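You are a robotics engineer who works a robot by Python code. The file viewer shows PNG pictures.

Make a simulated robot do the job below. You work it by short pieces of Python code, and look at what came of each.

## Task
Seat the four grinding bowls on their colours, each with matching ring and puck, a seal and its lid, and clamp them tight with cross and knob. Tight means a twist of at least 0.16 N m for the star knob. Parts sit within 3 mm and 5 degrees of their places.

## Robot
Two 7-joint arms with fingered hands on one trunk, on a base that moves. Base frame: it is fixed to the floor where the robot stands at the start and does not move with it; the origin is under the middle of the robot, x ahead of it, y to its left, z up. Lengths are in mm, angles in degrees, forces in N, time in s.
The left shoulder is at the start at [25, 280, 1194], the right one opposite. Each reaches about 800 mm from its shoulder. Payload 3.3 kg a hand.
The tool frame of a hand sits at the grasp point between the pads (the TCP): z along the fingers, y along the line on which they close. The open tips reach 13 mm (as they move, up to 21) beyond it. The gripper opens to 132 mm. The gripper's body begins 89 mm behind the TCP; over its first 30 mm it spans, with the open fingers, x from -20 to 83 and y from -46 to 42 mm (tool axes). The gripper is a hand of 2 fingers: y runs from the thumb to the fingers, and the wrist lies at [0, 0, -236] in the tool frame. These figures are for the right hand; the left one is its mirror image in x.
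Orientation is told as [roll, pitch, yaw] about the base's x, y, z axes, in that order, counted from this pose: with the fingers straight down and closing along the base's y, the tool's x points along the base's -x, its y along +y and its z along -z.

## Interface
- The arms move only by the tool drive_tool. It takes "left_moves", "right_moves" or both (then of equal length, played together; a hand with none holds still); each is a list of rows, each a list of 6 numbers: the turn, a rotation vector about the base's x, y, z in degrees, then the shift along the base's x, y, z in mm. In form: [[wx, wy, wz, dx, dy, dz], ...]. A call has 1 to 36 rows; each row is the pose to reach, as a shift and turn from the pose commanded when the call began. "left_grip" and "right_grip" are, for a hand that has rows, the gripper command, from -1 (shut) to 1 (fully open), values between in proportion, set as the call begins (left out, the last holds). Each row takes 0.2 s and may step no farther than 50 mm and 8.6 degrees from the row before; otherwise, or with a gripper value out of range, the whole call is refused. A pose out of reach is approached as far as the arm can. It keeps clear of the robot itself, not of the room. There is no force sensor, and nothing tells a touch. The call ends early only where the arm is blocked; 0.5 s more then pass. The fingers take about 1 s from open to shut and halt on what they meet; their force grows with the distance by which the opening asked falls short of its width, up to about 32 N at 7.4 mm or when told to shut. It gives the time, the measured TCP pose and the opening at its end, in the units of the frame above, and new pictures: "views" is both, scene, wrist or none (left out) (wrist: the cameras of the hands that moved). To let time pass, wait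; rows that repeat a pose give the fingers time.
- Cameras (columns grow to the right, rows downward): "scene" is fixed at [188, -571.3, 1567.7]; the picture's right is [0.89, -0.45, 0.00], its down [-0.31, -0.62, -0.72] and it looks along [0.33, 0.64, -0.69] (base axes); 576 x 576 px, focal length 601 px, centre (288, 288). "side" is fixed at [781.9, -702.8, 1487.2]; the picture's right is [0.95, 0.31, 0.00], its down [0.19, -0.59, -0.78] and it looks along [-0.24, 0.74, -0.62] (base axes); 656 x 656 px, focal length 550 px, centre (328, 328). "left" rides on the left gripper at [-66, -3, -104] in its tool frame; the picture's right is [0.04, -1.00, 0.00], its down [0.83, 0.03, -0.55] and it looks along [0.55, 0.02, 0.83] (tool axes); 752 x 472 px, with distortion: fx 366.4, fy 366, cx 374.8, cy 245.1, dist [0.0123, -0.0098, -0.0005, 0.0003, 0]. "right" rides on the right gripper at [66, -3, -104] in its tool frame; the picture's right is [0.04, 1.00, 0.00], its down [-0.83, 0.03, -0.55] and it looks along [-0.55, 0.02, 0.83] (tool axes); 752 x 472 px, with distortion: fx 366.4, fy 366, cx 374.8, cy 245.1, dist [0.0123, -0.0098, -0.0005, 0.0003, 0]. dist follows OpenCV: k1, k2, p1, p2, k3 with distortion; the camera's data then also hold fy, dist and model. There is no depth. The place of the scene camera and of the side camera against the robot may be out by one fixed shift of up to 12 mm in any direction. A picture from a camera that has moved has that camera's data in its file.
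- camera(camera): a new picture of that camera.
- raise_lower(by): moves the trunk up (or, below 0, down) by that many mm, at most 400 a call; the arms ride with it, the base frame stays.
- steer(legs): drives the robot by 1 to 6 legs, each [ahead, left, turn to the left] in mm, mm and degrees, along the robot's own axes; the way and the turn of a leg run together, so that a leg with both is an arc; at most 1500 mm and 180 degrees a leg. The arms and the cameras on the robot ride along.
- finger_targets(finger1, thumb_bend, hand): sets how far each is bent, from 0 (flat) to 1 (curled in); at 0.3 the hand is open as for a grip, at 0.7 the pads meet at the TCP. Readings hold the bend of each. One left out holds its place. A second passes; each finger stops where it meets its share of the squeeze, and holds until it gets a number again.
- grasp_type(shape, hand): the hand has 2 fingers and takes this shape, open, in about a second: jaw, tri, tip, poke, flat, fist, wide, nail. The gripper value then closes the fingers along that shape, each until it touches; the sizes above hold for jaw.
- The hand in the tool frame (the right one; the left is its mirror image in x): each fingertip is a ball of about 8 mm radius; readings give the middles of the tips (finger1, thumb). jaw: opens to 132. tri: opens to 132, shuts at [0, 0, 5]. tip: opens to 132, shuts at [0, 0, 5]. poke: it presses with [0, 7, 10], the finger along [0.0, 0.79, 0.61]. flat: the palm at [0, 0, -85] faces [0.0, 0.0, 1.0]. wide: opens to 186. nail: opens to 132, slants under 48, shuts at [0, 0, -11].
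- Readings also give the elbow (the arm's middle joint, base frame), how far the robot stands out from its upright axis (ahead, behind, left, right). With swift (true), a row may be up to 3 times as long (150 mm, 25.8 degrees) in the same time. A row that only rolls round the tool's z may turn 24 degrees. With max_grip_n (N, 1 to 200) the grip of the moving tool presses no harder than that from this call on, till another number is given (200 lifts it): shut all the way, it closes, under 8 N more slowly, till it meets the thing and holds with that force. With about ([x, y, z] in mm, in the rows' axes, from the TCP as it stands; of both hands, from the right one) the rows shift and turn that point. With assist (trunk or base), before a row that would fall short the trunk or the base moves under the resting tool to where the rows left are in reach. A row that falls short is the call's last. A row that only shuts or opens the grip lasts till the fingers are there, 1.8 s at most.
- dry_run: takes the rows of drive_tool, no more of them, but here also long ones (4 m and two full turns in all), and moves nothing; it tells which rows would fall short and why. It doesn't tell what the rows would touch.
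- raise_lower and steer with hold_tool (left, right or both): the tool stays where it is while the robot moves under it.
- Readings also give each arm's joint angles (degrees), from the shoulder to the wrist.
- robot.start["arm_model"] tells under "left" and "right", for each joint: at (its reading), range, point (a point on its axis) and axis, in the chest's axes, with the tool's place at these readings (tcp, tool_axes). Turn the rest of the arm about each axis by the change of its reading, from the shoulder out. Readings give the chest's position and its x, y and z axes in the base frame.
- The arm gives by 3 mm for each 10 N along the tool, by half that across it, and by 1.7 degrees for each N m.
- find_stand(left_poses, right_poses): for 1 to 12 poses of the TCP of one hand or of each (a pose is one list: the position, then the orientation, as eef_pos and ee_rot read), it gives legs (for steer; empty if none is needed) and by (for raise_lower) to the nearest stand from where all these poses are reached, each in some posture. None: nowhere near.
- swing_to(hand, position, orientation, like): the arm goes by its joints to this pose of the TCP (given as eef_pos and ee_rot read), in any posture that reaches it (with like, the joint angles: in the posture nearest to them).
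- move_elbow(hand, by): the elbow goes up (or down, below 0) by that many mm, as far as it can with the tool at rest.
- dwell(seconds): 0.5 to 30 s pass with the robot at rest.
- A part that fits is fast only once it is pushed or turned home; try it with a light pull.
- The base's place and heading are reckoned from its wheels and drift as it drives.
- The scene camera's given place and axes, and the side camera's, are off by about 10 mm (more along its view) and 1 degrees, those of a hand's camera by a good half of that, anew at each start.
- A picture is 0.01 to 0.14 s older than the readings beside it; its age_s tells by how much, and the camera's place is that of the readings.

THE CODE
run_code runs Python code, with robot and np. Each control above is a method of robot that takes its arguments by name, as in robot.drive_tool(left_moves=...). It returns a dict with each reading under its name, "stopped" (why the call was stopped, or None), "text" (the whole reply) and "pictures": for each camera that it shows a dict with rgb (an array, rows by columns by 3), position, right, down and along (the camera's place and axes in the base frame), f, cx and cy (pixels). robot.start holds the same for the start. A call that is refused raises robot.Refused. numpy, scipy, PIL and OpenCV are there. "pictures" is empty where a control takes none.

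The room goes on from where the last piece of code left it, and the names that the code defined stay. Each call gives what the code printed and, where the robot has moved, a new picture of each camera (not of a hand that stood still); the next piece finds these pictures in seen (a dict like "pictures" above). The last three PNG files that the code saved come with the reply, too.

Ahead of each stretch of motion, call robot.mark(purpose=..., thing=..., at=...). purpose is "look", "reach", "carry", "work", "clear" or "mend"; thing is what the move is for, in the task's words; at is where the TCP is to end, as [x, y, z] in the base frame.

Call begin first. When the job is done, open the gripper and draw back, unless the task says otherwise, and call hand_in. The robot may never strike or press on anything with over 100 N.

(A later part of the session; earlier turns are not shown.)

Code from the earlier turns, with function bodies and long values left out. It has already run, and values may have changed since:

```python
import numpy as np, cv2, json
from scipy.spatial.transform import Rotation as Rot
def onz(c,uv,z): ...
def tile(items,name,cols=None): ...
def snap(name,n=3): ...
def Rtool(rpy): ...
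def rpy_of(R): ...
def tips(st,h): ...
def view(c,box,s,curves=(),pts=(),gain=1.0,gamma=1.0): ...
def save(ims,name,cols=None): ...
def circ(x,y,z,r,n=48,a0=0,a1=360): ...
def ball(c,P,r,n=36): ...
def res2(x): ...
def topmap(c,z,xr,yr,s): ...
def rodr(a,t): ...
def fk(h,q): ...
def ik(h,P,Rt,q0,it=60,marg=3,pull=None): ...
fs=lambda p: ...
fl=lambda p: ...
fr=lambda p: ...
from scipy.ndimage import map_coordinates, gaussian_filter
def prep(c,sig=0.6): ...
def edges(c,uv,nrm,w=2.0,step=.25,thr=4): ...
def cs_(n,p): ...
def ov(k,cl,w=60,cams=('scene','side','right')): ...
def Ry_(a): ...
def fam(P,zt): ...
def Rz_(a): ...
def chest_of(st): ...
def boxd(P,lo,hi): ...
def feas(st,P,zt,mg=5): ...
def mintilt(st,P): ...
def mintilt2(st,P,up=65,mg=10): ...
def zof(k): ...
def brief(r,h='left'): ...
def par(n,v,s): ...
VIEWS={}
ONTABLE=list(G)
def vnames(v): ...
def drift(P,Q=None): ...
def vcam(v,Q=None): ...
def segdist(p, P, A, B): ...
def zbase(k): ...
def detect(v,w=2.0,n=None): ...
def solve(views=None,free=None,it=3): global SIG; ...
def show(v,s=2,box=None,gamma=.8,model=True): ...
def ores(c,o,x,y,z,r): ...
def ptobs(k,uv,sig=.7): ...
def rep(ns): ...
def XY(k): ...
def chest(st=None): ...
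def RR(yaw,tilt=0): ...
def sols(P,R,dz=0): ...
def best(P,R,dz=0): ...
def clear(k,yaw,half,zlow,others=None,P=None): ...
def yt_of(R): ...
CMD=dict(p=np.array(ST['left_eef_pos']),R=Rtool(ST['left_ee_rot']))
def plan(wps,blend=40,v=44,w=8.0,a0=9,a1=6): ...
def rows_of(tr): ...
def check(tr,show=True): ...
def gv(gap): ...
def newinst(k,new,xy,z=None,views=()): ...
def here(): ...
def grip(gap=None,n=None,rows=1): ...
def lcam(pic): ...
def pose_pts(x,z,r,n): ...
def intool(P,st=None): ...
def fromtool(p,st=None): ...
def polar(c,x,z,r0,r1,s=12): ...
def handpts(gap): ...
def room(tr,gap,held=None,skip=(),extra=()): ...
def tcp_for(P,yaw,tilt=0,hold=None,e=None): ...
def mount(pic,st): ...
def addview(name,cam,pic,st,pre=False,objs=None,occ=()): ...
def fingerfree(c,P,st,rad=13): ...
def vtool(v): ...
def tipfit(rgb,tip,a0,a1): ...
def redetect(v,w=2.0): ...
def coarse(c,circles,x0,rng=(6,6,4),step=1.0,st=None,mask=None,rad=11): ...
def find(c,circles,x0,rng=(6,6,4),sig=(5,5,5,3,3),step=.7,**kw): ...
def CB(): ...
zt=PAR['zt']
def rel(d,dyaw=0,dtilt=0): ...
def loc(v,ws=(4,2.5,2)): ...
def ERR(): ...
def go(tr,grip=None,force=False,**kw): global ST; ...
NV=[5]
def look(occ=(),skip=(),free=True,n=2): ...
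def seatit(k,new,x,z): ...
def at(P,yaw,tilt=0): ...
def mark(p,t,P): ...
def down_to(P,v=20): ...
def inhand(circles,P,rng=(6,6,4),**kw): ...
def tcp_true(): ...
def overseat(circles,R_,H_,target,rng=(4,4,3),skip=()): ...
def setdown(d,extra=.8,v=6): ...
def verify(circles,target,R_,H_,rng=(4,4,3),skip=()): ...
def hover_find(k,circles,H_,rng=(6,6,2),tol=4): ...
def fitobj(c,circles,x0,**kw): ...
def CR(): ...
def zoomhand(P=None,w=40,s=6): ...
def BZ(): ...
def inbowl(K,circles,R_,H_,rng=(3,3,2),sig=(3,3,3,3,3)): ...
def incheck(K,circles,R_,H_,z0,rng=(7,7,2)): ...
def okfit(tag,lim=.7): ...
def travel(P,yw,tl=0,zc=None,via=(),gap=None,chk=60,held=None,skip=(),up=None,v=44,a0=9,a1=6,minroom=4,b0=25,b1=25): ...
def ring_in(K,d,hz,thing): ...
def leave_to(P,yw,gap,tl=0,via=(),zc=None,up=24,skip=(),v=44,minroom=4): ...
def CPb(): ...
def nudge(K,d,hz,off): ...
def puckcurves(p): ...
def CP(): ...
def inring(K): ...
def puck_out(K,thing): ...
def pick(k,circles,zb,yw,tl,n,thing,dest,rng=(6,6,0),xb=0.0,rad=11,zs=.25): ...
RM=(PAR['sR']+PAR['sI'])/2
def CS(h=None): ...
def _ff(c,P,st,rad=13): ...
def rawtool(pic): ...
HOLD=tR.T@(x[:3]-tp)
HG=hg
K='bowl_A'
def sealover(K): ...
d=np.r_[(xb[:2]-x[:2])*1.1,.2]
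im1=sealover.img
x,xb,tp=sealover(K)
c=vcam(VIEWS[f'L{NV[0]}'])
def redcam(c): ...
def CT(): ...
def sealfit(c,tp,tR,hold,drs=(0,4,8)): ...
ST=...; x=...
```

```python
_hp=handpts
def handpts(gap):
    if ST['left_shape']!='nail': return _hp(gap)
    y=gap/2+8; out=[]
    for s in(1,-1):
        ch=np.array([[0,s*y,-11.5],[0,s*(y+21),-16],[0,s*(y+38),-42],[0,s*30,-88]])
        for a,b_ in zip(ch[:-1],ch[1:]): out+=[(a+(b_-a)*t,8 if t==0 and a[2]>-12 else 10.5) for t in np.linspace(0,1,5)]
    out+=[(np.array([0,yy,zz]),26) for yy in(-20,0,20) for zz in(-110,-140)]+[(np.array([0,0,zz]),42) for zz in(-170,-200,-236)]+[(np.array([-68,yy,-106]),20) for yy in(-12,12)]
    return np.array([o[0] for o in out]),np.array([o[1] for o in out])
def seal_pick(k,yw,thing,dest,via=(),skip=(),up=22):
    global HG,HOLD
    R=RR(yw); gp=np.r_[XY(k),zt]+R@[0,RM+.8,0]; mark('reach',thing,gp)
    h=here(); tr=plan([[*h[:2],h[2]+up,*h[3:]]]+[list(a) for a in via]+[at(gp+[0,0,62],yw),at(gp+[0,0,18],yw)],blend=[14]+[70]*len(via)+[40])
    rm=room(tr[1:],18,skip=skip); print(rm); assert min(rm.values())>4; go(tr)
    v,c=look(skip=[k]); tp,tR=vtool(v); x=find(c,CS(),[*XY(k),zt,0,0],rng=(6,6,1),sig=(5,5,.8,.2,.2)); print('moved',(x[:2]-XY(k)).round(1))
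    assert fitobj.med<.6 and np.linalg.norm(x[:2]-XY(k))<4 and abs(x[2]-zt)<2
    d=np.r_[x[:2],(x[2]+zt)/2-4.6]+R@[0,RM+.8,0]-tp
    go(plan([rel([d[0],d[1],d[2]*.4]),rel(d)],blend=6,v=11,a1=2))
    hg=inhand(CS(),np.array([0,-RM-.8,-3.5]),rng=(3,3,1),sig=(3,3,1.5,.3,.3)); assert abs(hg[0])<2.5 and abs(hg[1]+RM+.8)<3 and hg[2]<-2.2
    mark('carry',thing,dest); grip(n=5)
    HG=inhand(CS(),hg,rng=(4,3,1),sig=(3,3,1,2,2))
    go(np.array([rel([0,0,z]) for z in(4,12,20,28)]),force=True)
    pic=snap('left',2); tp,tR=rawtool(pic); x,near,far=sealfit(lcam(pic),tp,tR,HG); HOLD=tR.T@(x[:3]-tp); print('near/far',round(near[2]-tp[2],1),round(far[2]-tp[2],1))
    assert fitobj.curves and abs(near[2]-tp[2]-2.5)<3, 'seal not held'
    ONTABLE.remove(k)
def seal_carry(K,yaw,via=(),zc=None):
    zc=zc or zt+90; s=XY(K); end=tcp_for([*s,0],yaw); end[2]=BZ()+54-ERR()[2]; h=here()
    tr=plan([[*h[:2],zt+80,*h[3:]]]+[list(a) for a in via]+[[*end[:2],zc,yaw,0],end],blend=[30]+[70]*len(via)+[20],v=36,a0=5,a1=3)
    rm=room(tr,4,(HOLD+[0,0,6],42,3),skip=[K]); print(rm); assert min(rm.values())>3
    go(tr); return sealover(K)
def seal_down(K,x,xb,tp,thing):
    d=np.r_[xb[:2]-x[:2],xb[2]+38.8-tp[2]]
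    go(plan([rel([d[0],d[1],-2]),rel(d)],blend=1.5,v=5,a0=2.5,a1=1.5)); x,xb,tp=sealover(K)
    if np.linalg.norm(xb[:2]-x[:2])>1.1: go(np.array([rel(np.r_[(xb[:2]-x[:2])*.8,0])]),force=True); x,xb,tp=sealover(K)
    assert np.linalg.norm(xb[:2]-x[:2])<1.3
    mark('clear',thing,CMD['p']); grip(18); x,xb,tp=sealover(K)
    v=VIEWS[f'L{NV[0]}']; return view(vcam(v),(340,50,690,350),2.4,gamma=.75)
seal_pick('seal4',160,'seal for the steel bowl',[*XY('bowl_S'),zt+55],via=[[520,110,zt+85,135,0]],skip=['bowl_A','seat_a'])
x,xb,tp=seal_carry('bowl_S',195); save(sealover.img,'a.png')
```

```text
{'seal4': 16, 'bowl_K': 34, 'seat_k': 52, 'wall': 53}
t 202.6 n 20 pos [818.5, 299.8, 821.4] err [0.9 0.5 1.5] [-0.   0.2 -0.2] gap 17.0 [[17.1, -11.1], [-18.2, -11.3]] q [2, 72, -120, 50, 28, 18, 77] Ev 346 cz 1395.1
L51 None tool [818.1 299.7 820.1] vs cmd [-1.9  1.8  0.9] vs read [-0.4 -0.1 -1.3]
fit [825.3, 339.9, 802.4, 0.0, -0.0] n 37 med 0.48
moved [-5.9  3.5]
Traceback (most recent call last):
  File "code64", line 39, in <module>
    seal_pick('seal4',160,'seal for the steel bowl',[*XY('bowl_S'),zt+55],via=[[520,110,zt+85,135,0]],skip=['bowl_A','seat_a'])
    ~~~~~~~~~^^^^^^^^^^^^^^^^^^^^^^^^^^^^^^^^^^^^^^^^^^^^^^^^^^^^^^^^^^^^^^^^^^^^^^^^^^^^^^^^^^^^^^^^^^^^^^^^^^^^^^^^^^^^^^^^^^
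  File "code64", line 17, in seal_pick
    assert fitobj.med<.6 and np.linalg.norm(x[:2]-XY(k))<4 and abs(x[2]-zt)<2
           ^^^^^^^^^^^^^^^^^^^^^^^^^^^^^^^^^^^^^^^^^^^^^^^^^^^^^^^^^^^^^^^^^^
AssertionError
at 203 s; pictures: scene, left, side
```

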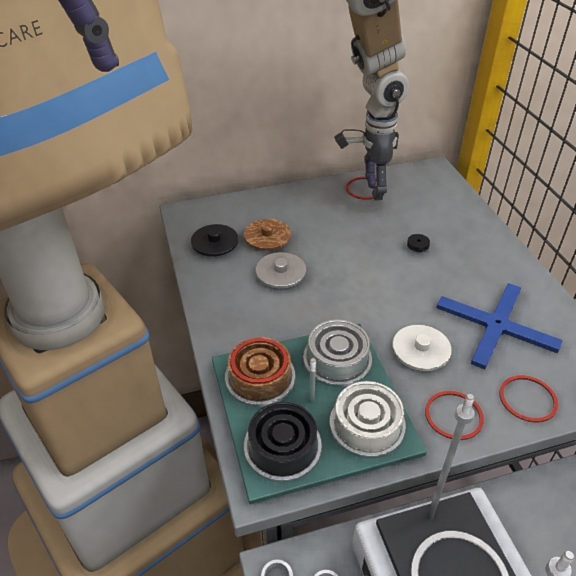

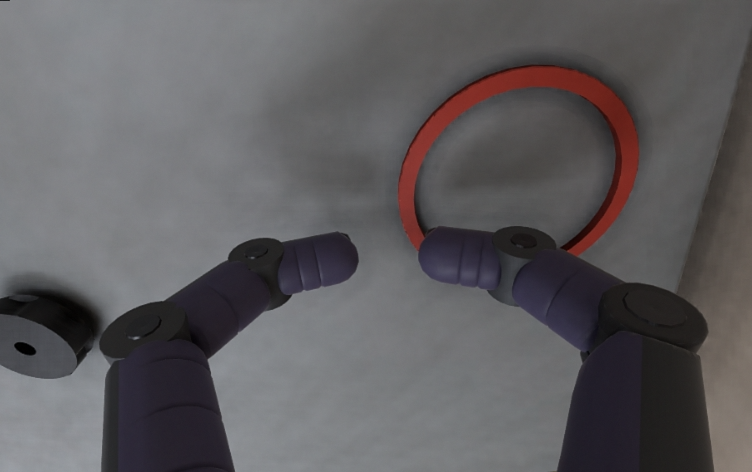

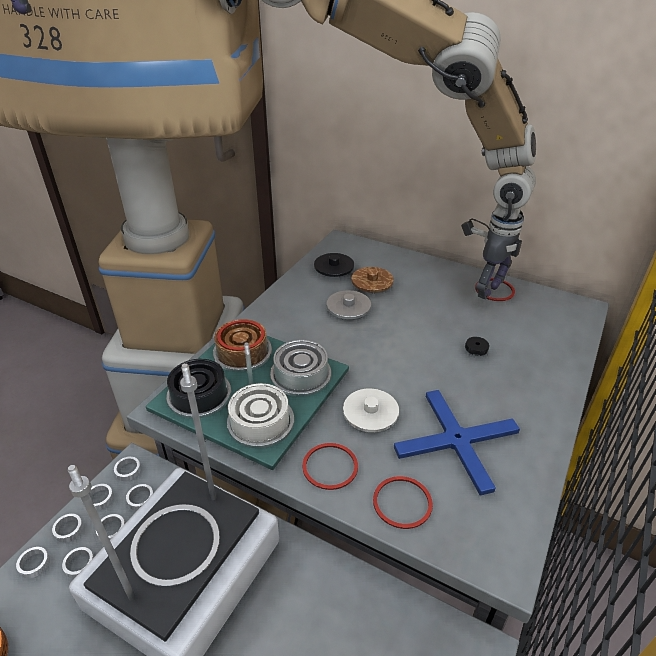

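```python
def seal_grab(k,yw,thing,dest,rng=6):
    global HG,HOLD
    R=RR(yw); v,c=look(skip=[k]); tp,tR=vtool(v)
    x=find(redcam(c),CT(),[*XY(k),zt,0,0],rng=(rng,rng,0),step=1,sig=(9,9,.5,.2,.2),verbose=False)
    x=find(c,CS(),x,rng=(1.5,1.5,1),sig=(5,5,.8,.2,.2)); print('vs map',(x[:2]-XY(k)).round(1))
    assert fitobj.med<.6 and len(fitobj.e)>80 and abs(x[2]-zt)<2
    d=np.r_[x[:2],(x[2]+zt)/2-4.6]+R@[0,RM+.8,0]-tp; mark('reach',thing,tp+d)
    go(plan([rel([d[0],d[1],d[2]*.3]),rel(d)],blend=6,v=11,a1=2))
    hg=inhand(CS(),np.array([0,-RM-.8,-3.5]),rng=(3,3,1),sig=(3,3,1.5,.3,.3)); assert abs(hg[0])<2.5 and abs(hg[1]+RM+.8)<3 and hg[2]<-2.2
    mark('carry',thing,dest); grip(n=5)
    HG=inhand(CS(),hg,rng=(4,3,1),sig=(3,3,1,2,2))
    go(np.array([rel([0,0,z]) for z in(4,12,20,28)]),force=True)
    pic=snap('left',2); tp,tR=rawtool(pic); x,near,far=sealfit(lcam(pic),tp,tR,HG); HOLD=tR.T@(x[:3]-tp); print('near/far',round(near[2]-tp[2],1),round(far[2]-tp[2],1))
    assert len(fitobj.e)>70 and abs(near[2]-tp[2]-2.5)<3, 'seal not held'
    ONTABLE.remove(k)
def seal_reach(k,yw,thing,via=(),skip=(),up=22):
    gp=np.r_[XY(k),zt]+RR(yw)@[0,RM+.8,0]; mark('reach',thing,gp)
    h=here(); tr=plan([[*h[:2],h[2]+up,*h[3:]]]+[list(a) for a in via]+[at(gp+[0,0,62],yw),at(gp+[0,0,18],yw)],blend=[14]+[70]*len(via)+[40])
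    rm=room(tr[1:],18,skip=skip); print(rm); assert min(rm.values())>4; go(tr)
seal_grab('seal4',160,'seal for the steel bowl',[*XY('bowl_S'),zt+55],rng=14)
x,xb,tp=seal_carry('bowl_S',195); save(sealover.img,'a.png')
```

```text
L52 None tool [818.1 299.7 820.1] vs cmd [-2.   1.8  0.9] vs read [-0.4 -0.1 -1.3]
fit [828.0, 345.7, 801.2, 0.0, -0.0] n 114 med 0.33
vs map [-3.1  9.3]
t 203.8 n 5 pos [813.1, 307.0, 796.9] err [-1.1 -1.3  0.1] [ 0.   0.3 -0.2] gap 16.9 [[17.1, -11.1], [-18.2, -11.3]] q [-6, 65, -116, 38, 31, 21, 81] Ev 353 cz 1395.1
fit [828.7, 346.2, 802.0, 0.1, -0.1] n 137 med 0.32
hold [  0.51 -40.37  -4.06]
t 205.1 n 1 pos [813.2, 306.7, 797.2] err [-1.  -1.6  0.4] [-0.   0.2 -0.2] gap 0.9 [[7.4, -10.5], [-9.1, -12.2]] q [-5, 65, -116, 38, 31, 20, 81] Ev 353 cz 1395.1
fit [827.7, 345.5, 801.7, 0.1, -0.3] n 116 med 0.32
hold [ -0.43 -39.63  -3.61]
t 206.4 n 4 pos [815.3, 309.8, 824.8] err [1.1 1.5 0. ] [-0.1  0.1  0.3] gap 0.7 [[7.4, -10.5], [-9.1, -12.2]] q [0, 73, -119, 52, 29, 17, 76] Ev 352 cz 1395.1
seal [826.4 345.3 824.9  -3.4   0.9] n 122 med 0.58 in tool [ -0.7 -39.2  -1. ] side 0.0
near/far 3.4 -1.3
{'bowl_W': 27, 'wall': 28, 'bowl_A': 37, 'post': 41}
t 212.4 n 24 pos [542.2, -88.4, 871.7] err [ 2.2 -0.8  1.2] [-0.1  0.2  0.1] gap 0.0 [[7.4, -10.5], [-8.9, -11.2]] q [50, 50, -88, 101, -64, -30, 136] Ev 166 cz 1392.6
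L53 (352, 0.27) tool [541.2 -87.7 871.5] vs cmd [-1.1  1.5  1.7] vs read [-1.   0.7 -0.2]
seal [529.8 -50.2 868.7  -7.1  -1.4] n 102 med 0.44 in tool [ -1.2 -39.1   2.9] side -0.4
fit [529.3, -49.9, 816.6, 0.0, 0.0] n 47 med 0.44
bowl vs map [0.11 0.07] seal to bowl [-0.54  0.3 ] near/far over base 56.9 47.3 tcp 54.9
at 212 s; pictures: scene, left, side, a.png
```

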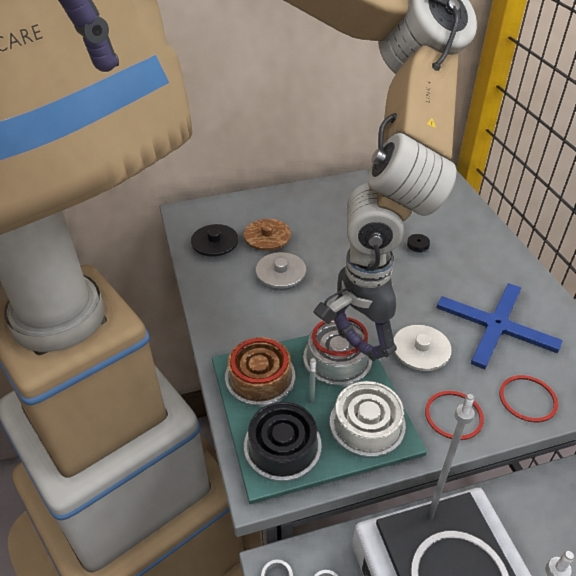

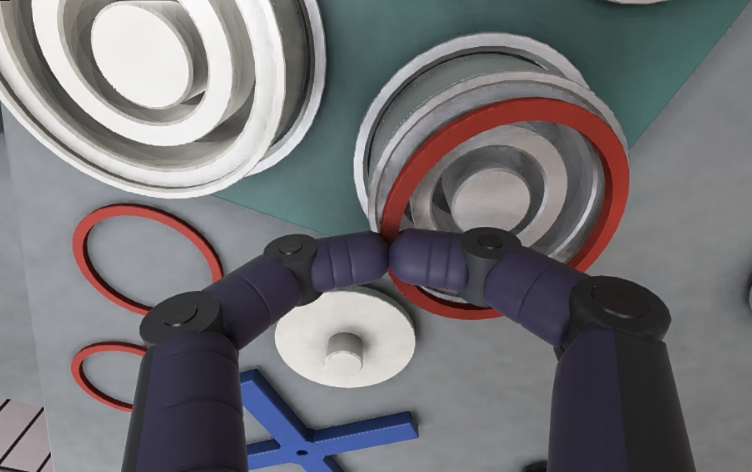

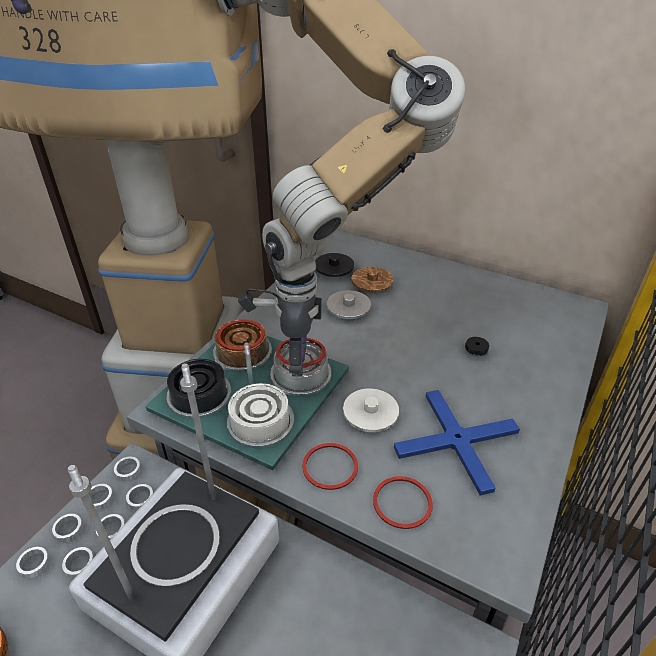

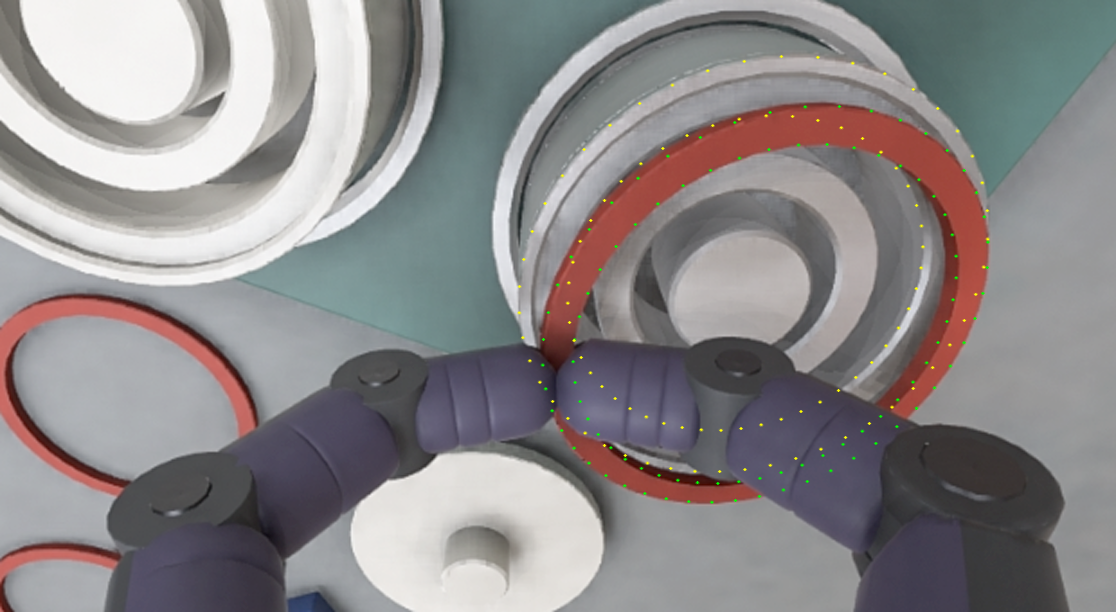

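```python
im1=seal_down('bowl_S',x,xb,tp,'seal for the steel bowl'); save(im1,'a.png')
def mgs(P,yw,tl=0): return [(lambda b:b and b['mg'])(best(P,RR(yw,tl),dz)) for dz in(0,-20,-40,-60,-80)]
print('seal1',mgs(np.r_[XY('seal1'),zt-5]-RR(130)@[0,RM,0],130))
print('seal2',mgs(np.r_[XY('seal2'),zt-5]+RR(39)@[0,RM,0],39))
for k in['lid_w','lid_s','lid_a','lid_k']: print(k,mgs([*XY(k),zt+24],45),mgs([*XY(k),zt+70],45))
for k in['bowl_A','bowl_S']: print(k,mgs([*XY(k),zt+75],45),mgs([*XY(k),zt+105],45))
print('cross',mgs([*XY('cross'),zt+12],0),'post',mgs([*XY('post'),zt+85],45),mgs([*XY('post'),zt+135],45),'knob',mgs([*XY('knob'),zt+13],45))
```

```text
t 213.7 n 5 pos [538.8, -87.3, 855.2] err [-1.  -0.1  0.6] [0.1 0.1 0.1] gap 0.0 [[7.4, -10.5], [-8.5, -11.2]] q [48, 49, -89, 98, -60, -30, 133] Ev 161 cz 1392.5
L54 (346, 0.29) tool [539.8 -87.6 855.2] vs cmd [-1.9  1.3  1.6] vs read [ 1.  -0.3  0. ]
seal [528.4 -49.5 856.5  -0.3  -0.4] n 110 med 0.47 in tool [ -1.1 -39.8  -1.2] side 0.2
fit [529.3, -49.8, 816.7, 0.1, -0.0] n 69 med 0.35
bowl vs map [0.12 0.14] seal to bowl [ 0.87 -0.35] near/far over base 39.9 39.6 tcp 38.5
t 214.9 n 1 pos [538.7, -87.6, 855.5] err [-1.3 -0.3  0.6] [-0.1  0.2  0.1] gap 16.7 [[16.7, -9.9], [-17.7, -10.8]] q [48, 49, -89, 98, -60, -30, 133] Ev 161 cz 1392.6
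L55 (320, 0.29) tool [539.6 -87.9 855.5] vs cmd [-2.1  1.   1.9] vs read [ 0.9 -0.3 -0. ]
seal [528.  -50.3 857.1  -0.4  -0.3] n 129 med 0.55 in tool [ -1.5 -39.4  -1.6] side 0.1
fit [529.3, -49.9, 816.7, 0.0, -0.0] n 74 med 0.4
bowl vs map [0.12 0.04] seal to bowl [1.31 0.38] near/far over base 40.6 40.1 tcp 38.7
seal1 [28, 36, 34, 33, 32]
seal2 [None, None, None, 14, 25]
lid_w [40, 38, 37, 35, 32] [36, 34, 31, 27, 26]
lid_s [29, 24, 19, 15, 11] [18, 13, None, None, None]
lid_a [38, 33, 29, 25, 21] [28, 9, 11, 12, None]
lid_k [37, 32, 26, 22, 18] [26, 21, 18, 13, 2]
bowl_A [23, 19, 19, 10, 11] [17, 16, 13, 8, None]
bowl_S [32, 29, 25, 21, 14] [24, 22, 19, 16, 13]
cross [1, 21, 31, 36, 33] post [25, 24, 24, 23, 21] [20, 20, 19, 18, 13] knob [61, 59, 57, 53, 44]
at 215 s; pictures: scene, left, side, a.png
```

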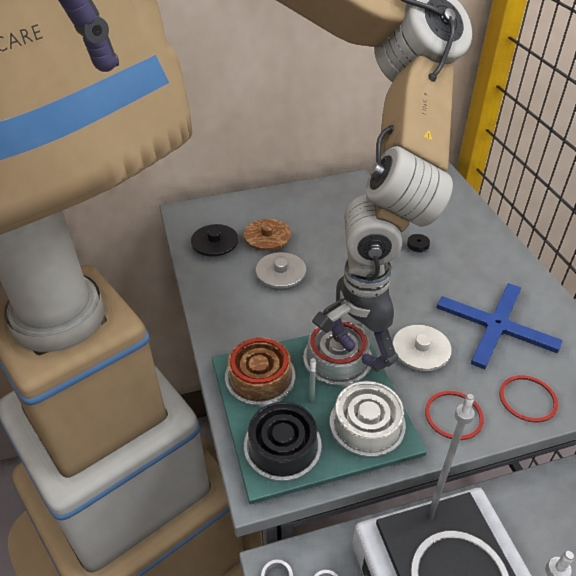

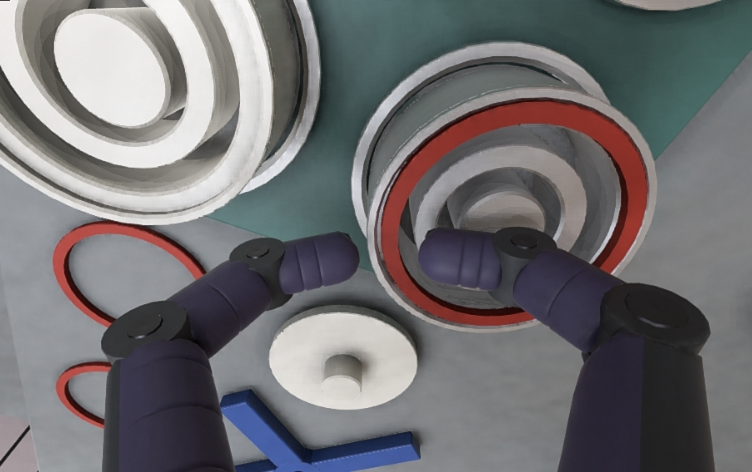

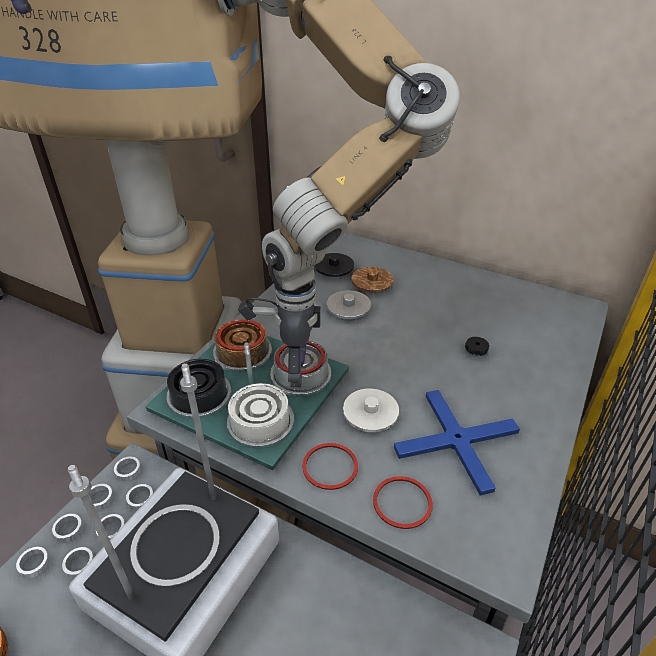

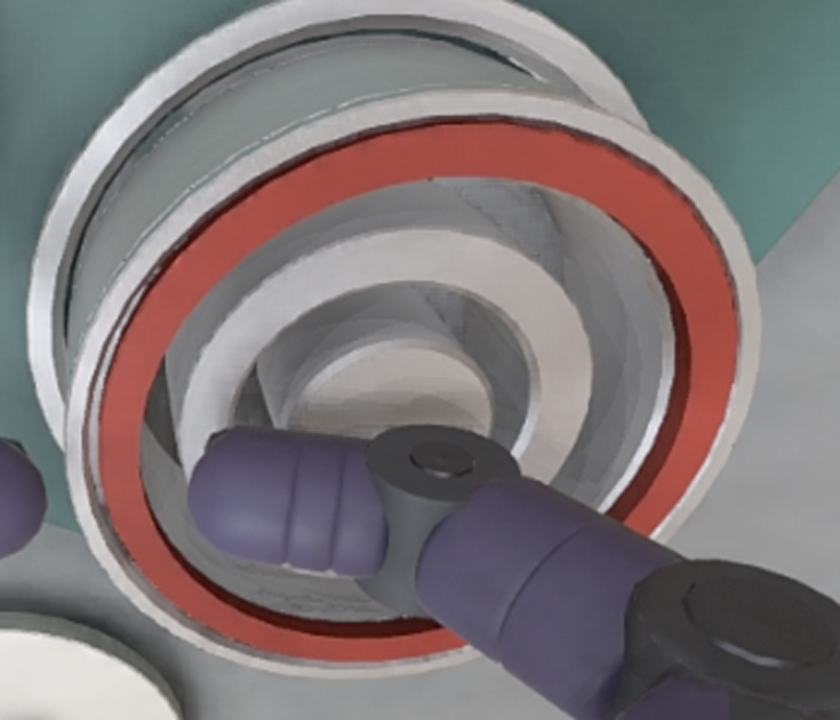

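```python
SG=-1
def soff(): return np.array([0,-(SG*RM-.8),0])   # TCP from the seal's centre, tool axes
def seal_grab(k,yw,thing,dest,rng=8):
    global HG,HOLD
    R=RR(yw); v,c=look(skip=[k]); tp,tR=vtool(v)
    x=find(redcam(c),CT(),[*XY(k),zt,0,0],rng=(rng,rng,0),step=1,sig=(9,9,.5,.2,.2),verbose=False)
    x=find(c,CS(),x,rng=(1.5,1.5,1),sig=(5,5,.8,.2,.2)); print('vs map',(x[:2]-XY(k)).round(1))
    assert fitobj.med<.6 and len(fitobj.e)>80 and abs(x[2]-zt)<2
    d=np.r_[x[:2],(x[2]+zt)/2-4.6]+R@soff()-tp; mark('reach',thing,tp+d)
    go(plan([rel([d[0],d[1],d[2]*.3]),rel(d)],blend=6,v=11,a1=2))
    hg=inhand(CS(),-soff()+[0,0,-3.5],rng=(3,3,1),sig=(3,3,1.5,.3,.3)); assert abs(hg[0])<2.5 and abs(hg[1]+soff()[1])<3 and hg[2]<-2.2
    mark('carry',thing,dest); grip(n=5)
    HG=inhand(CS(),hg,rng=(4,3,1),sig=(3,3,1,2,2))
    go(np.array([rel([0,0,z]) for z in(4,12,20,28)]),force=True)
    pic=snap('left',2); tp,tR=rawtool(pic); x,near,far=sealfit(lcam(pic),tp,tR,HG); HOLD=tR.T@(x[:3]-tp); print('near/far',round(near[2]-tp[2],1),round(far[2]-tp[2],1))
    assert len(fitobj.e)>70 and abs(near[2]-tp[2]-2.5)<3, 'seal not held'
    ONTABLE.remove(k)
def seal_reach(k,yw,thing,via=(),skip=(),up=22,zc=62):
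    gp=np.r_[XY(k),zt]+RR(yw)@soff(); mark('reach',thing,gp)
    h=here(); tr=plan([[*h[:2],h[2]+up,*h[3:]]]+[list(a) for a in via]+[at(gp+[0,0,zc],yw),at(gp+[0,0,18],yw)],blend=[14]+[70]*len(via)+[40])
    rm=room(tr[1:],18,skip=skip); print(rm); assert min(rm.values())>4; go(tr)
SG=1
seal_reach('seal1',128,'seal for the nitride bowl',skip=['bowl_S','seat_s'],zc=72)
seal_grab('seal1',128,'seal for the nitride bowl',[*XY('bowl_K'),zt+55])
x,xb,tp=seal_carry('bowl_K',35,via=[[530,-215,zt+92,70,0]]); save(sealover.img,'a.png')
```

```text
{'seal1': 16, 'bowl_W': 18, 'lid_w': 32, 'post': 39}
t 219.0 n 15 pos [664.9, -184.2, 820.6] err [1.6 0.2 0.7] [ 0.2 -0.1 -0.1] gap 16.8 [[16.7, -9.9], [-17.7, -10.8]] q [59, 34, -104, 43, -50, 4, 39] Ev 88 cz 1394.6
L56 (156, 0.38) tool [ 663.1 -183.2  820.4] vs cmd [-2.   2.7  2.1] vs read [-1.8  1.  -0.2]
fit [633.7, -207.9, 802.0, -0.0, 0.0] n 119 med 0.28
vs map [ 0.2 -0.2]
t 220.3 n 5 pos [664.0, -186.8, 796.6] err [ 0.3 -1.2 -0.5] [ 0.1 -0.  -0.1] gap 17.1 [[15.9, -11.2], [-17.6, -11.8]] q [55, 25, -108, 25, -46, 13, 36] Ev 66 cz 1394.7
fit [635.0, -208.4, 802.1, -0.1, 0.0] n 143 med 0.28
hold [-1.5  36.26 -4.76]
t 221.0 n 1 pos [664.0, -186.4, 796.2] err [ 0.3 -0.8 -0.9] [ 0.2 -0.1 -0.1] gap 5.5 [[9.8, -11.2], [-10.5, -12.1]] q [55, 25, -108, 25, -46, 12, 36] Ev 66 cz 1394.6
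fit [634.8, -208.7, 802.1, -0.1, 0.0] n 127 med 0.27
hold [-1.08 36.86 -5.1 ]
t 222.3 n 4 pos [664.3, -185.3, 825.2] err [0.6 0.3 0.1] [ 0.1 -0.2  0. ] gap 0.0 [[5.8, -10.8], [-8.4, -12.2]] q [59, 34, -102, 44, -51, 2, 39] Ev 85 cz 1394.6
seal [ 634.2 -208.8  826.2    0.7   -2. ] n 118 med 0.55 in tool [ 1.7 36.9 -0.8] side 0.4
near/far 2.1 -0.7
{'bowl_W': 25, 'post': 29, 'bowl_A': 36, 'seal2': 36}
t 227.2 n 22 pos [407.0, -178.2, 872.1] err [-0.6  1.   1.6] [0.4 0.1 0.3] gap 0.0 [[5.8, -10.8], [-8.4, -12.2]] q [70, 16, -115, 83, -58, -15, 0] Ev 11 cz 1394.4
L57 (137, 0.39) tool [ 406.4 -177.8  871. ] vs cmd [-2.9  3.   2.3] vs read [-0.6  0.4 -1.1]
seal [ 384.2 -148.9  872.2   -1.5   -1.3] n 112 med 0.53 in tool [ 1.4 36.5 -1.1] side -0.2
fit [385.0, -150.0, 816.4, -0.0, -0.0] n 49 med 0.21
bowl vs map [-0.05 -0.11] seal to bowl [ 0.76 -1.13] near/far over base 56.9 54.6 tcp 54.5
at 227 s; pictures: scene, left, side, a.png
```

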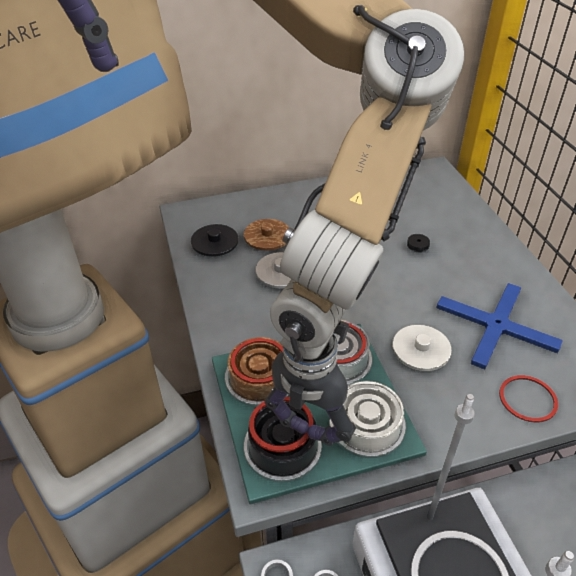

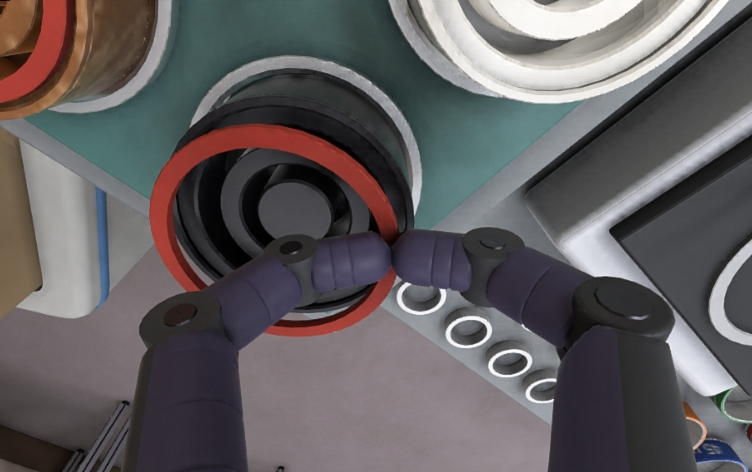

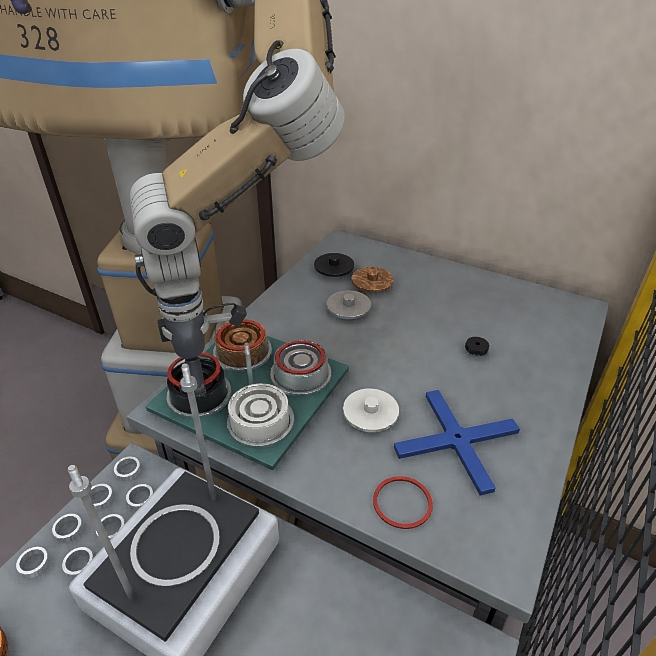

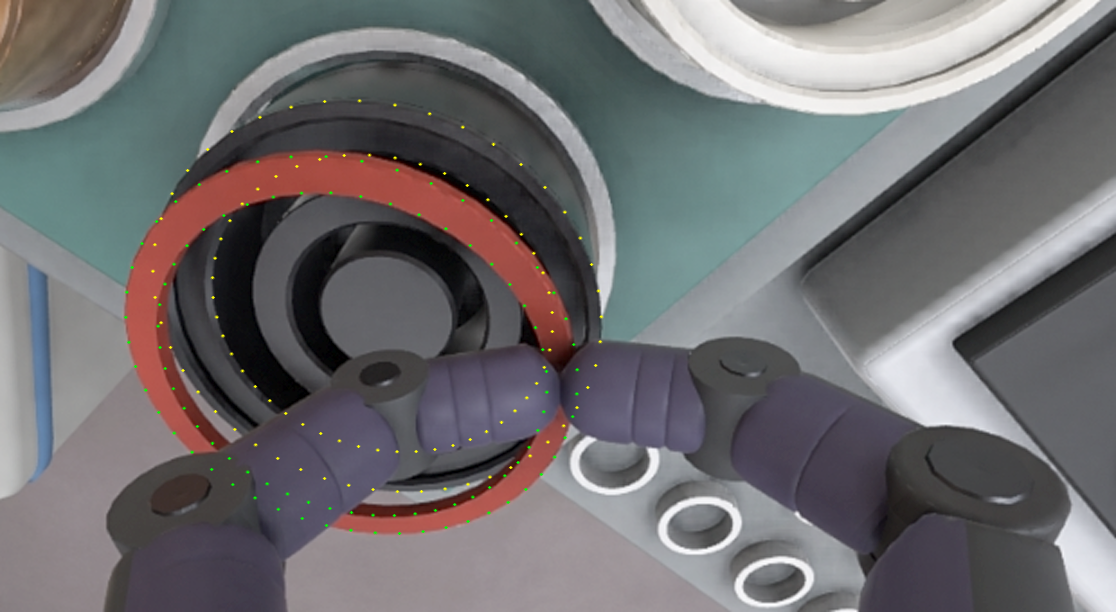

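```python
def seal_down(K,x,xb,tp,thing):
    d=np.r_[xb[:2]-x[:2],xb[2]+38.8-tp[2]]
    go(plan([rel([d[0],d[1],-2]),rel(d)],blend=1.5,v=5,a0=2.5,a1=1.5)); x,xb,tp=sealover(K)
    if np.linalg.norm(xb[:2]-x[:2])>1.1: go(np.array([rel(np.r_[(xb[:2]-x[:2])*.8,0])]),force=True); x,xb,tp=sealover(K)
    assert np.linalg.norm(xb[:2]-x[:2])<1.3
    mark('clear',thing,CMD['p']); grip(18); x,xb,tp=sealover(K)
    v=VIEWS[f'L{NV[0]}']; im=view(vcam(v),(340,50,690,350) if SG<0 else (90,60,440,360),2.4,gamma=.75); save(im,'a.png')
    assert x[2]-xb[2]<40.8 and np.abs(x[3:]).max()<2
    return im
im1=seal_down('bowl_K',x,xb,tp,'seal for the nitride bowl')
SG=-1; yw=39; gp=np.r_[XY('seal2'),zt]+RR(yw)@soff(); mark('reach','seal for the zirconia bowl',gp)
h=here(); tr=plan([[*h[:2],zt+88,*h[3:]],[540,-205,zt+95,37,0],at(gp+[0,0,95],yw)],blend=[20,60]); print(room(tr[1:],18,skip=['bowl_K','seat_k'])); go(tr)
def trunk(by):
    global ST
    p0=np.array(ST['left_eef_pos']); r=robot.raise_lower(by=by); ST=r; dp=np.array(r['left_eef_pos'])-p0
    print('trunk',r['stopped'],dp.round(1),r['left_ee_rot'],r['chest position'],r['trunk travel left (down, up)']); assert not r['stopped']
    CMD['p']=CMD['p']+[0,0,by]
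trunk(-75)
v,c=look()
```

```text
t 229.3 n 5 pos [408.1, -180.4, 854.6] err [ 0.2 -0.5 -0.3] [0.4 0.1 0.5] gap 0.0 [[5.8, -10.8], [-9.3, -11.0]] q [68, 15, -116, 78, -55, -15, -3] Ev 11 cz 1394.4
L58 (126, 0.41) tool [ 407.7 -179.4  854. ] vs cmd [-2.4  2.6  1. ] vs read [-0.4  1.  -0.6]
seal [ 385.  -150.4  856.1   -0.5   -0.1] n 121 med 0.5 in tool [ 1.7 36.8 -2. ] side 0.0
fit [385.0, -150.0, 816.4, 0.0, 0.0] n 53 med 0.2
bowl vs map [-0.03 -0.08] seal to bowl [-0.03  0.38] near/far over base 39.8 39.5 tcp 37.5
t 230.5 n 1 pos [408.0, -180.4, 854.6] err [ 0.2 -0.8 -0.1] [0.4 0.1 0.5] gap 17.1 [[16.7, -11.4], [-16.7, -12.1]] q [68, 15, -116, 78, -55, -15, -3] Ev 11 cz 1394.4
L59 (127, 0.35) tool [ 407.6 -179.5  853.9] vs cmd [-2.5  2.5  1. ] vs read [-0.4  0.9 -0.7]
seal [ 384.9 -150.5  855.7    0.     0.3] n 147 med 0.54 in tool [ 1.7 36.7 -1.6] side 0.1
fit [385.0, -150.0, 816.4, 0.0, -0.0] n 63 med 0.19
bowl vs map [-0.02 -0.08] seal to bowl [0.06 0.5 ] near/far over base 38.9 39.5 tcp 37.5
{'bowl_W': 33, 'post': 40, 'seat_w': 52, 'bowl_A': 67}
t 234.3 n 14 pos [725.3, -204.0, 894.2] err [ 0.5 -0.3 -2.7] [ 0.2  0.1 -0.2] gap 17.2 [[16.7, -11.4], [-16.7, -12.1]] q [75, 36, -125, 43, -48, 21, -44] Ev 72 cz 1395.0
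trunk None [ -0.6  -1.9 -73. ] [0.2, 0.0, 38.8] [167.0, 109.2, 1322.2] [-603.0, 158.0]
L60 (137, 0.31) tool [ 724.  -203.9  821.5] vs cmd [-3.3  2.5  1.2] vs read [-0.7  2.   0.3]
at 236 s; pictures: scene, right, left, side, a.png
```

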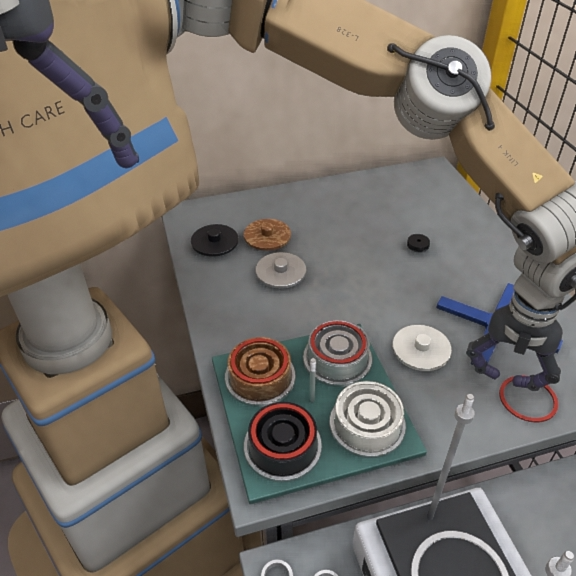

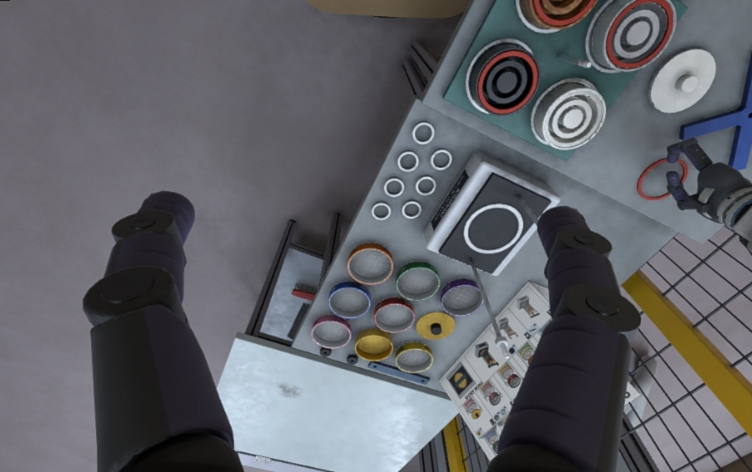

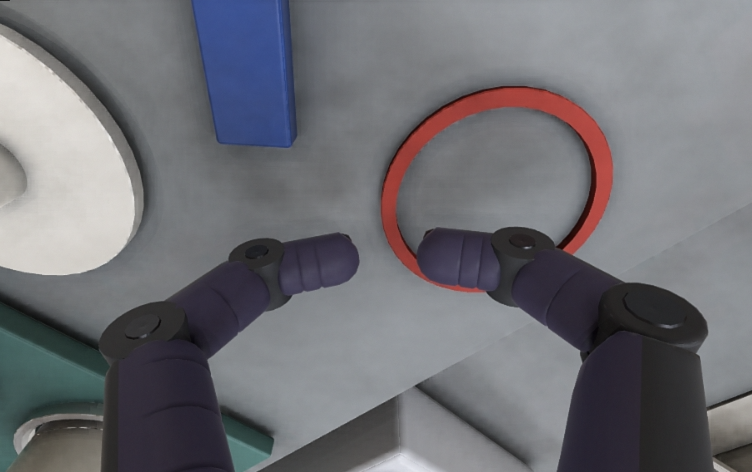

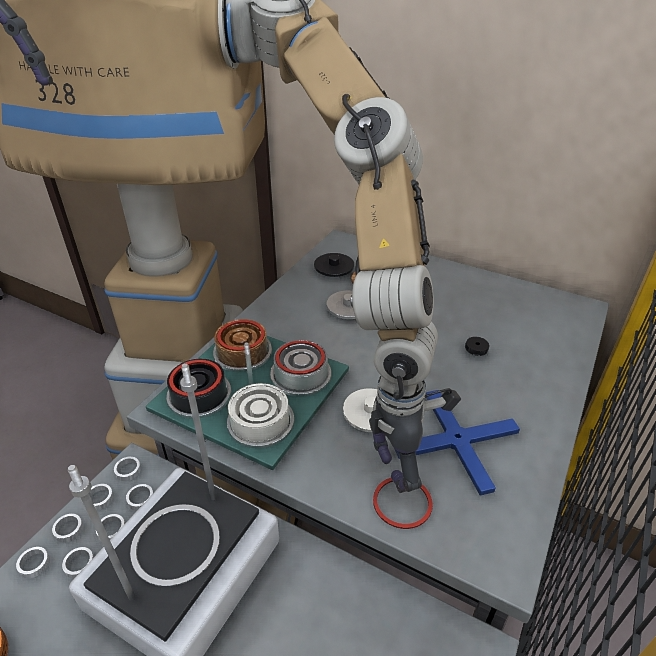

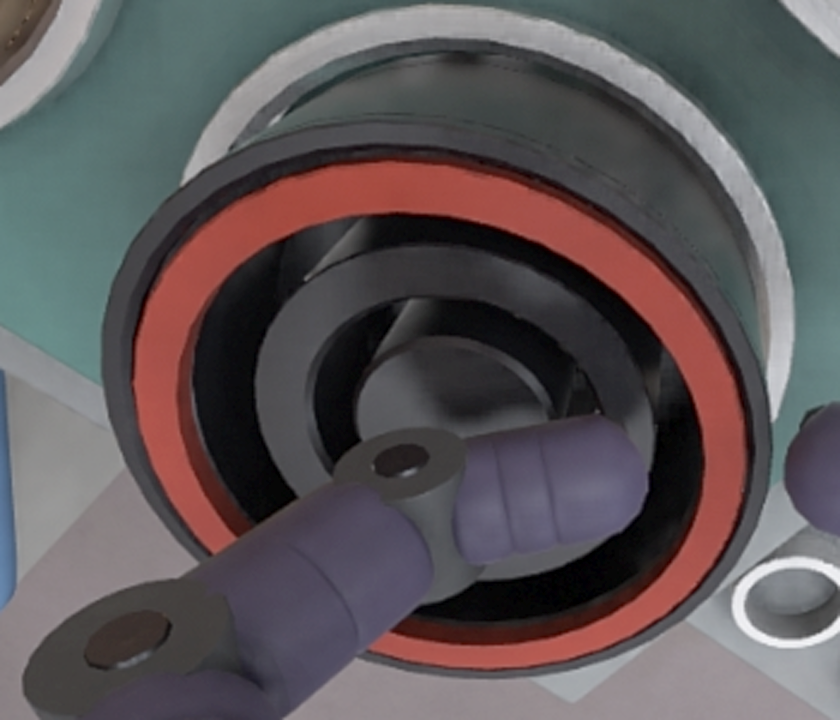

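```python
tp,tR=vtool(v); e=onz(c,[(217,143),(295,147)],zt+10); et=(e-tp)@tR; print(et.round(1)); assert et[:,0].max()<-16
seal_grab('seal2',39,'seal for the zirconia bowl',[*XY('bowl_W'),zt+55])
x,xb,tp=seal_carry('bowl_W',128,via=[[560,-205,zt+92,100,0]]); save(sealover.img,'a.png')
```

```text
[[-31.4  52.5  10. ]
 [-29.1  27.8   9.8]]
L61 (49, 0.24) tool [ 724.  -204.   821.7] vs cmd [-3.2  2.4  1.4] vs read [-0.7  1.9  0.5]
fit [749.7, -234.6, 802.1, -0.0, -0.0] n 112 med 0.32
vs map [ 0.  -0.2]
t 237.6 n 5 pos [727.3, -204.4, 796.3] err [ 2.1 -0.6 -0.8] [ 0.2  0.1 -0.2] gap 17.9 [[16.7, -11.4], [-16.7, -12.1]] q [67, 30, -121, 26, -50, 25, -52] Ev 59 cz 1322.1
fit [751.3, -234.6, 801.8, -0.1, -0.0] n 141 med 0.33
hold [  0.41 -38.38  -5.09]
t 238.7 n 1 pos [727.4, -204.2, 796.8] err [ 2.2 -0.4 -0.3] [ 0.2  0.1 -0.2] gap 0.8 [[8.1, -11.2], [-9.2, -11.4]] q [67, 30, -121, 26, -50, 25, -52] Ev 59 cz 1322.1
fit [752.5, -236.0, 801.3, -0.0, -0.0] n 120 med 0.3
hold [  0.5  -39.89  -4.55]
t 239.9 n 4 pos [726.7, -205.1, 824.6] err [ 1.5 -1.3 -0.5] [ 0.1  0.1 -0.2] gap 0.5 [[7.1, -10.5], [-9.2, -11.4]] q [72, 37, -115, 40, -55, 16, -52] Ev 78 cz 1322.1
seal [ 752.1 -237.2  828.7    1.6   -1.2] n 53 med 0.35 in tool [  0.9 -40.9  -4. ] side -1.4
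near/far 4.3 3.4
{'bowl_K': 36, 'bowl_S': 39, 'post': 41, 'seat_w': 46}
t 245.2 n 21 pos [473.7, -198.9, 871.2] err [ 1.2 -1.4  0.7] [0.2 0.3 0. ] gap 1.1 [[7.1, -10.5], [-9.5, -11.4]] q [78, 29, -105, 91, -68, -11, 87] Ev 40 cz 1321.7
L62 (139, 0.33) tool [ 472.7 -198.   870.7] vs cmd [-2.7  1.9  1.4] vs read [-1.   0.9 -0.5]
seal [ 505.  -172.4  868.9   -2.4   -6. ] n 91 med 0.55 in tool [ -0.3 -41.2   1.8] side 3.5
fit [505.5, -172.8, 816.5, -0.0, -0.0] n 43 med 0.33
bowl vs map [0.17 0.11] seal to bowl [ 0.47 -0.4 ] near/far over base 50.1 54.8 tcp 54.2
at 245 s; pictures: scene, left, side, a.png
```

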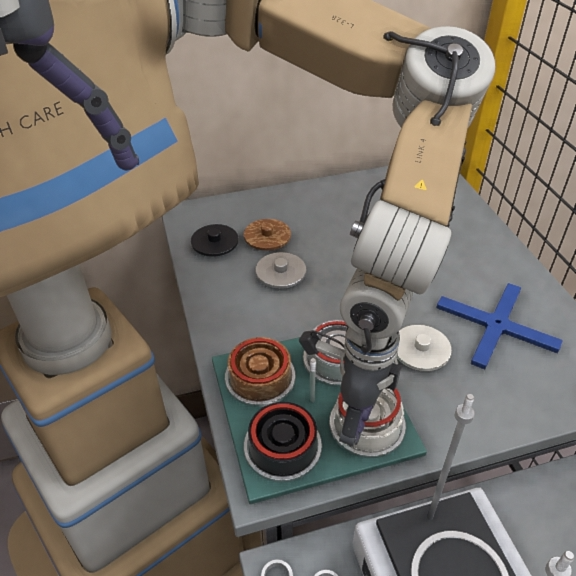

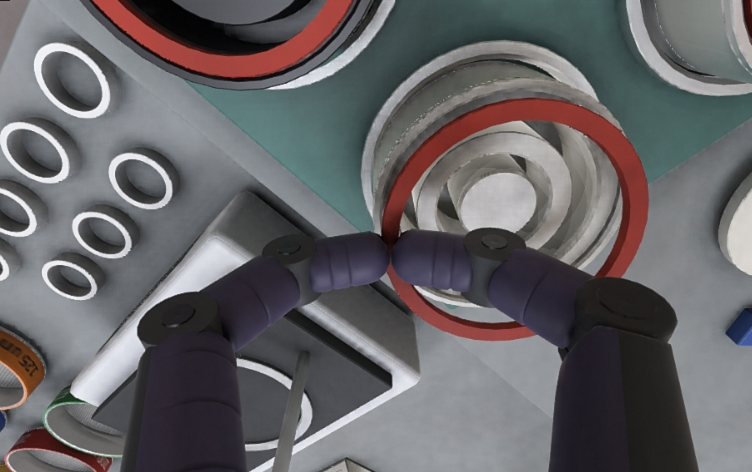

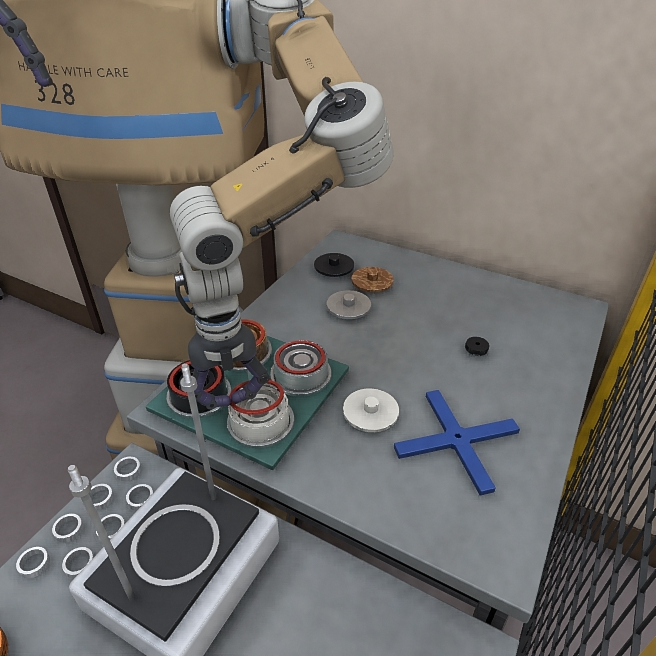

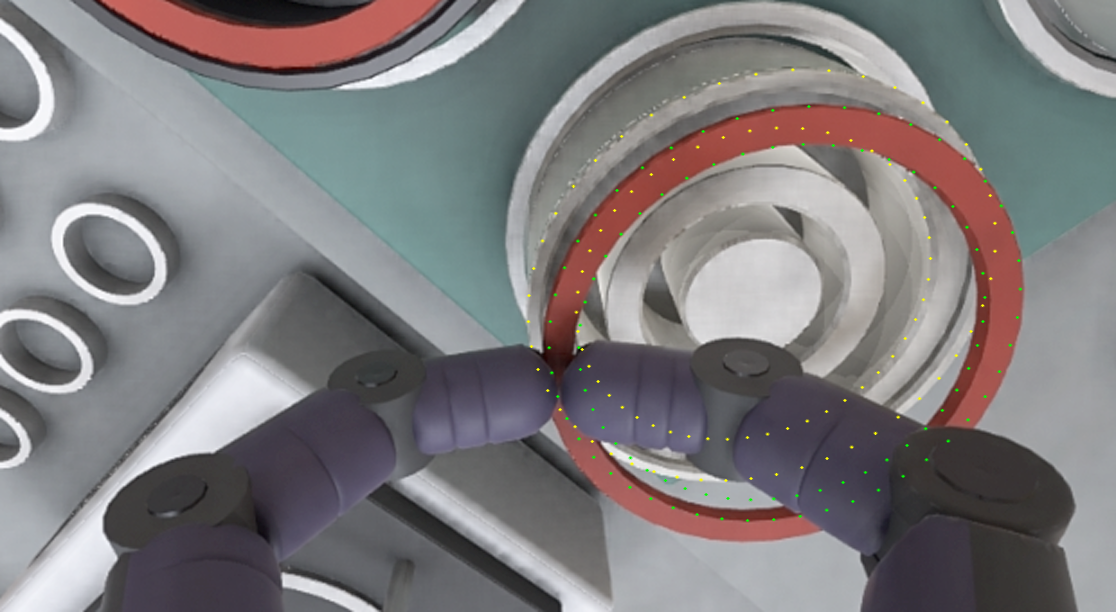

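```python
def sealfit(c,tp,tR,hold,drs=(-4,0,4,8),sds=(-12,-6,0,6,12)):
    res=[]; c=redcam(c); s=np.sign(hold[1])
    for dr in drs:
        for sd in sds:
            w=np.cross([0,0,1],tR[:,1]*s)[:2]*dr+tR[:2,1]*sd; P=tp+tR@(hold+[0,0,39*np.sin(np.radians(dr))])
            x=coarse(c,CT(),[*P,*w],(4,2,2),1.0); x=fitobj(c,CT(),x,sig=(5,5,5,8,8),ws=(5,3),verbose=False); res.append(((fitobj.med+.3)/max(1,len(fitobj.e))**2,x))
    x=min(res,key=lambda a:a[0])[1]; x=fitobj(c,CT(),x,sig=(5,5,5,8,8),ws=(3,2.5,2),verbose=False)
    Rm=Rot.from_rotvec(np.radians([x[3],x[4],0])).as_matrix(); u=tR[:,1]*s; far=x[:3]+Rm@u*39; near=x[:3]-Rm@u*39; sd=(Rm@tR[:,0])[2]*39
    print('seal',x.round(1),'n',len(fitobj.e),'med',round(fitobj.med,2),'in tool',(tR.T@(x[:3]-tp)).round(1),'side',round(sd,1))
    return x,near,far
x,xb,tp=sealover('bowl_W'); save(sealover.img,'a.png')
```

```text
L63 (139, 0.33) tool [ 472.7 -198.   870.7] vs cmd [-2.7  1.9  1.4] vs read [-1.   0.9 -0.5]
seal [ 503.8 -172.5  873.2   -7.2   -5.1] n 111 med 0.65 in tool [ -1.  -40.3  -2.4] side 5.7
fit [505.5, -172.8, 816.5, 0.0, -0.0] n 46 med 0.28
bowl vs map [0.16 0.11] seal to bowl [ 1.63 -0.35] near/far over base 56.9 56.6 tcp 54.2
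at 245 s; pictures: a.png
```

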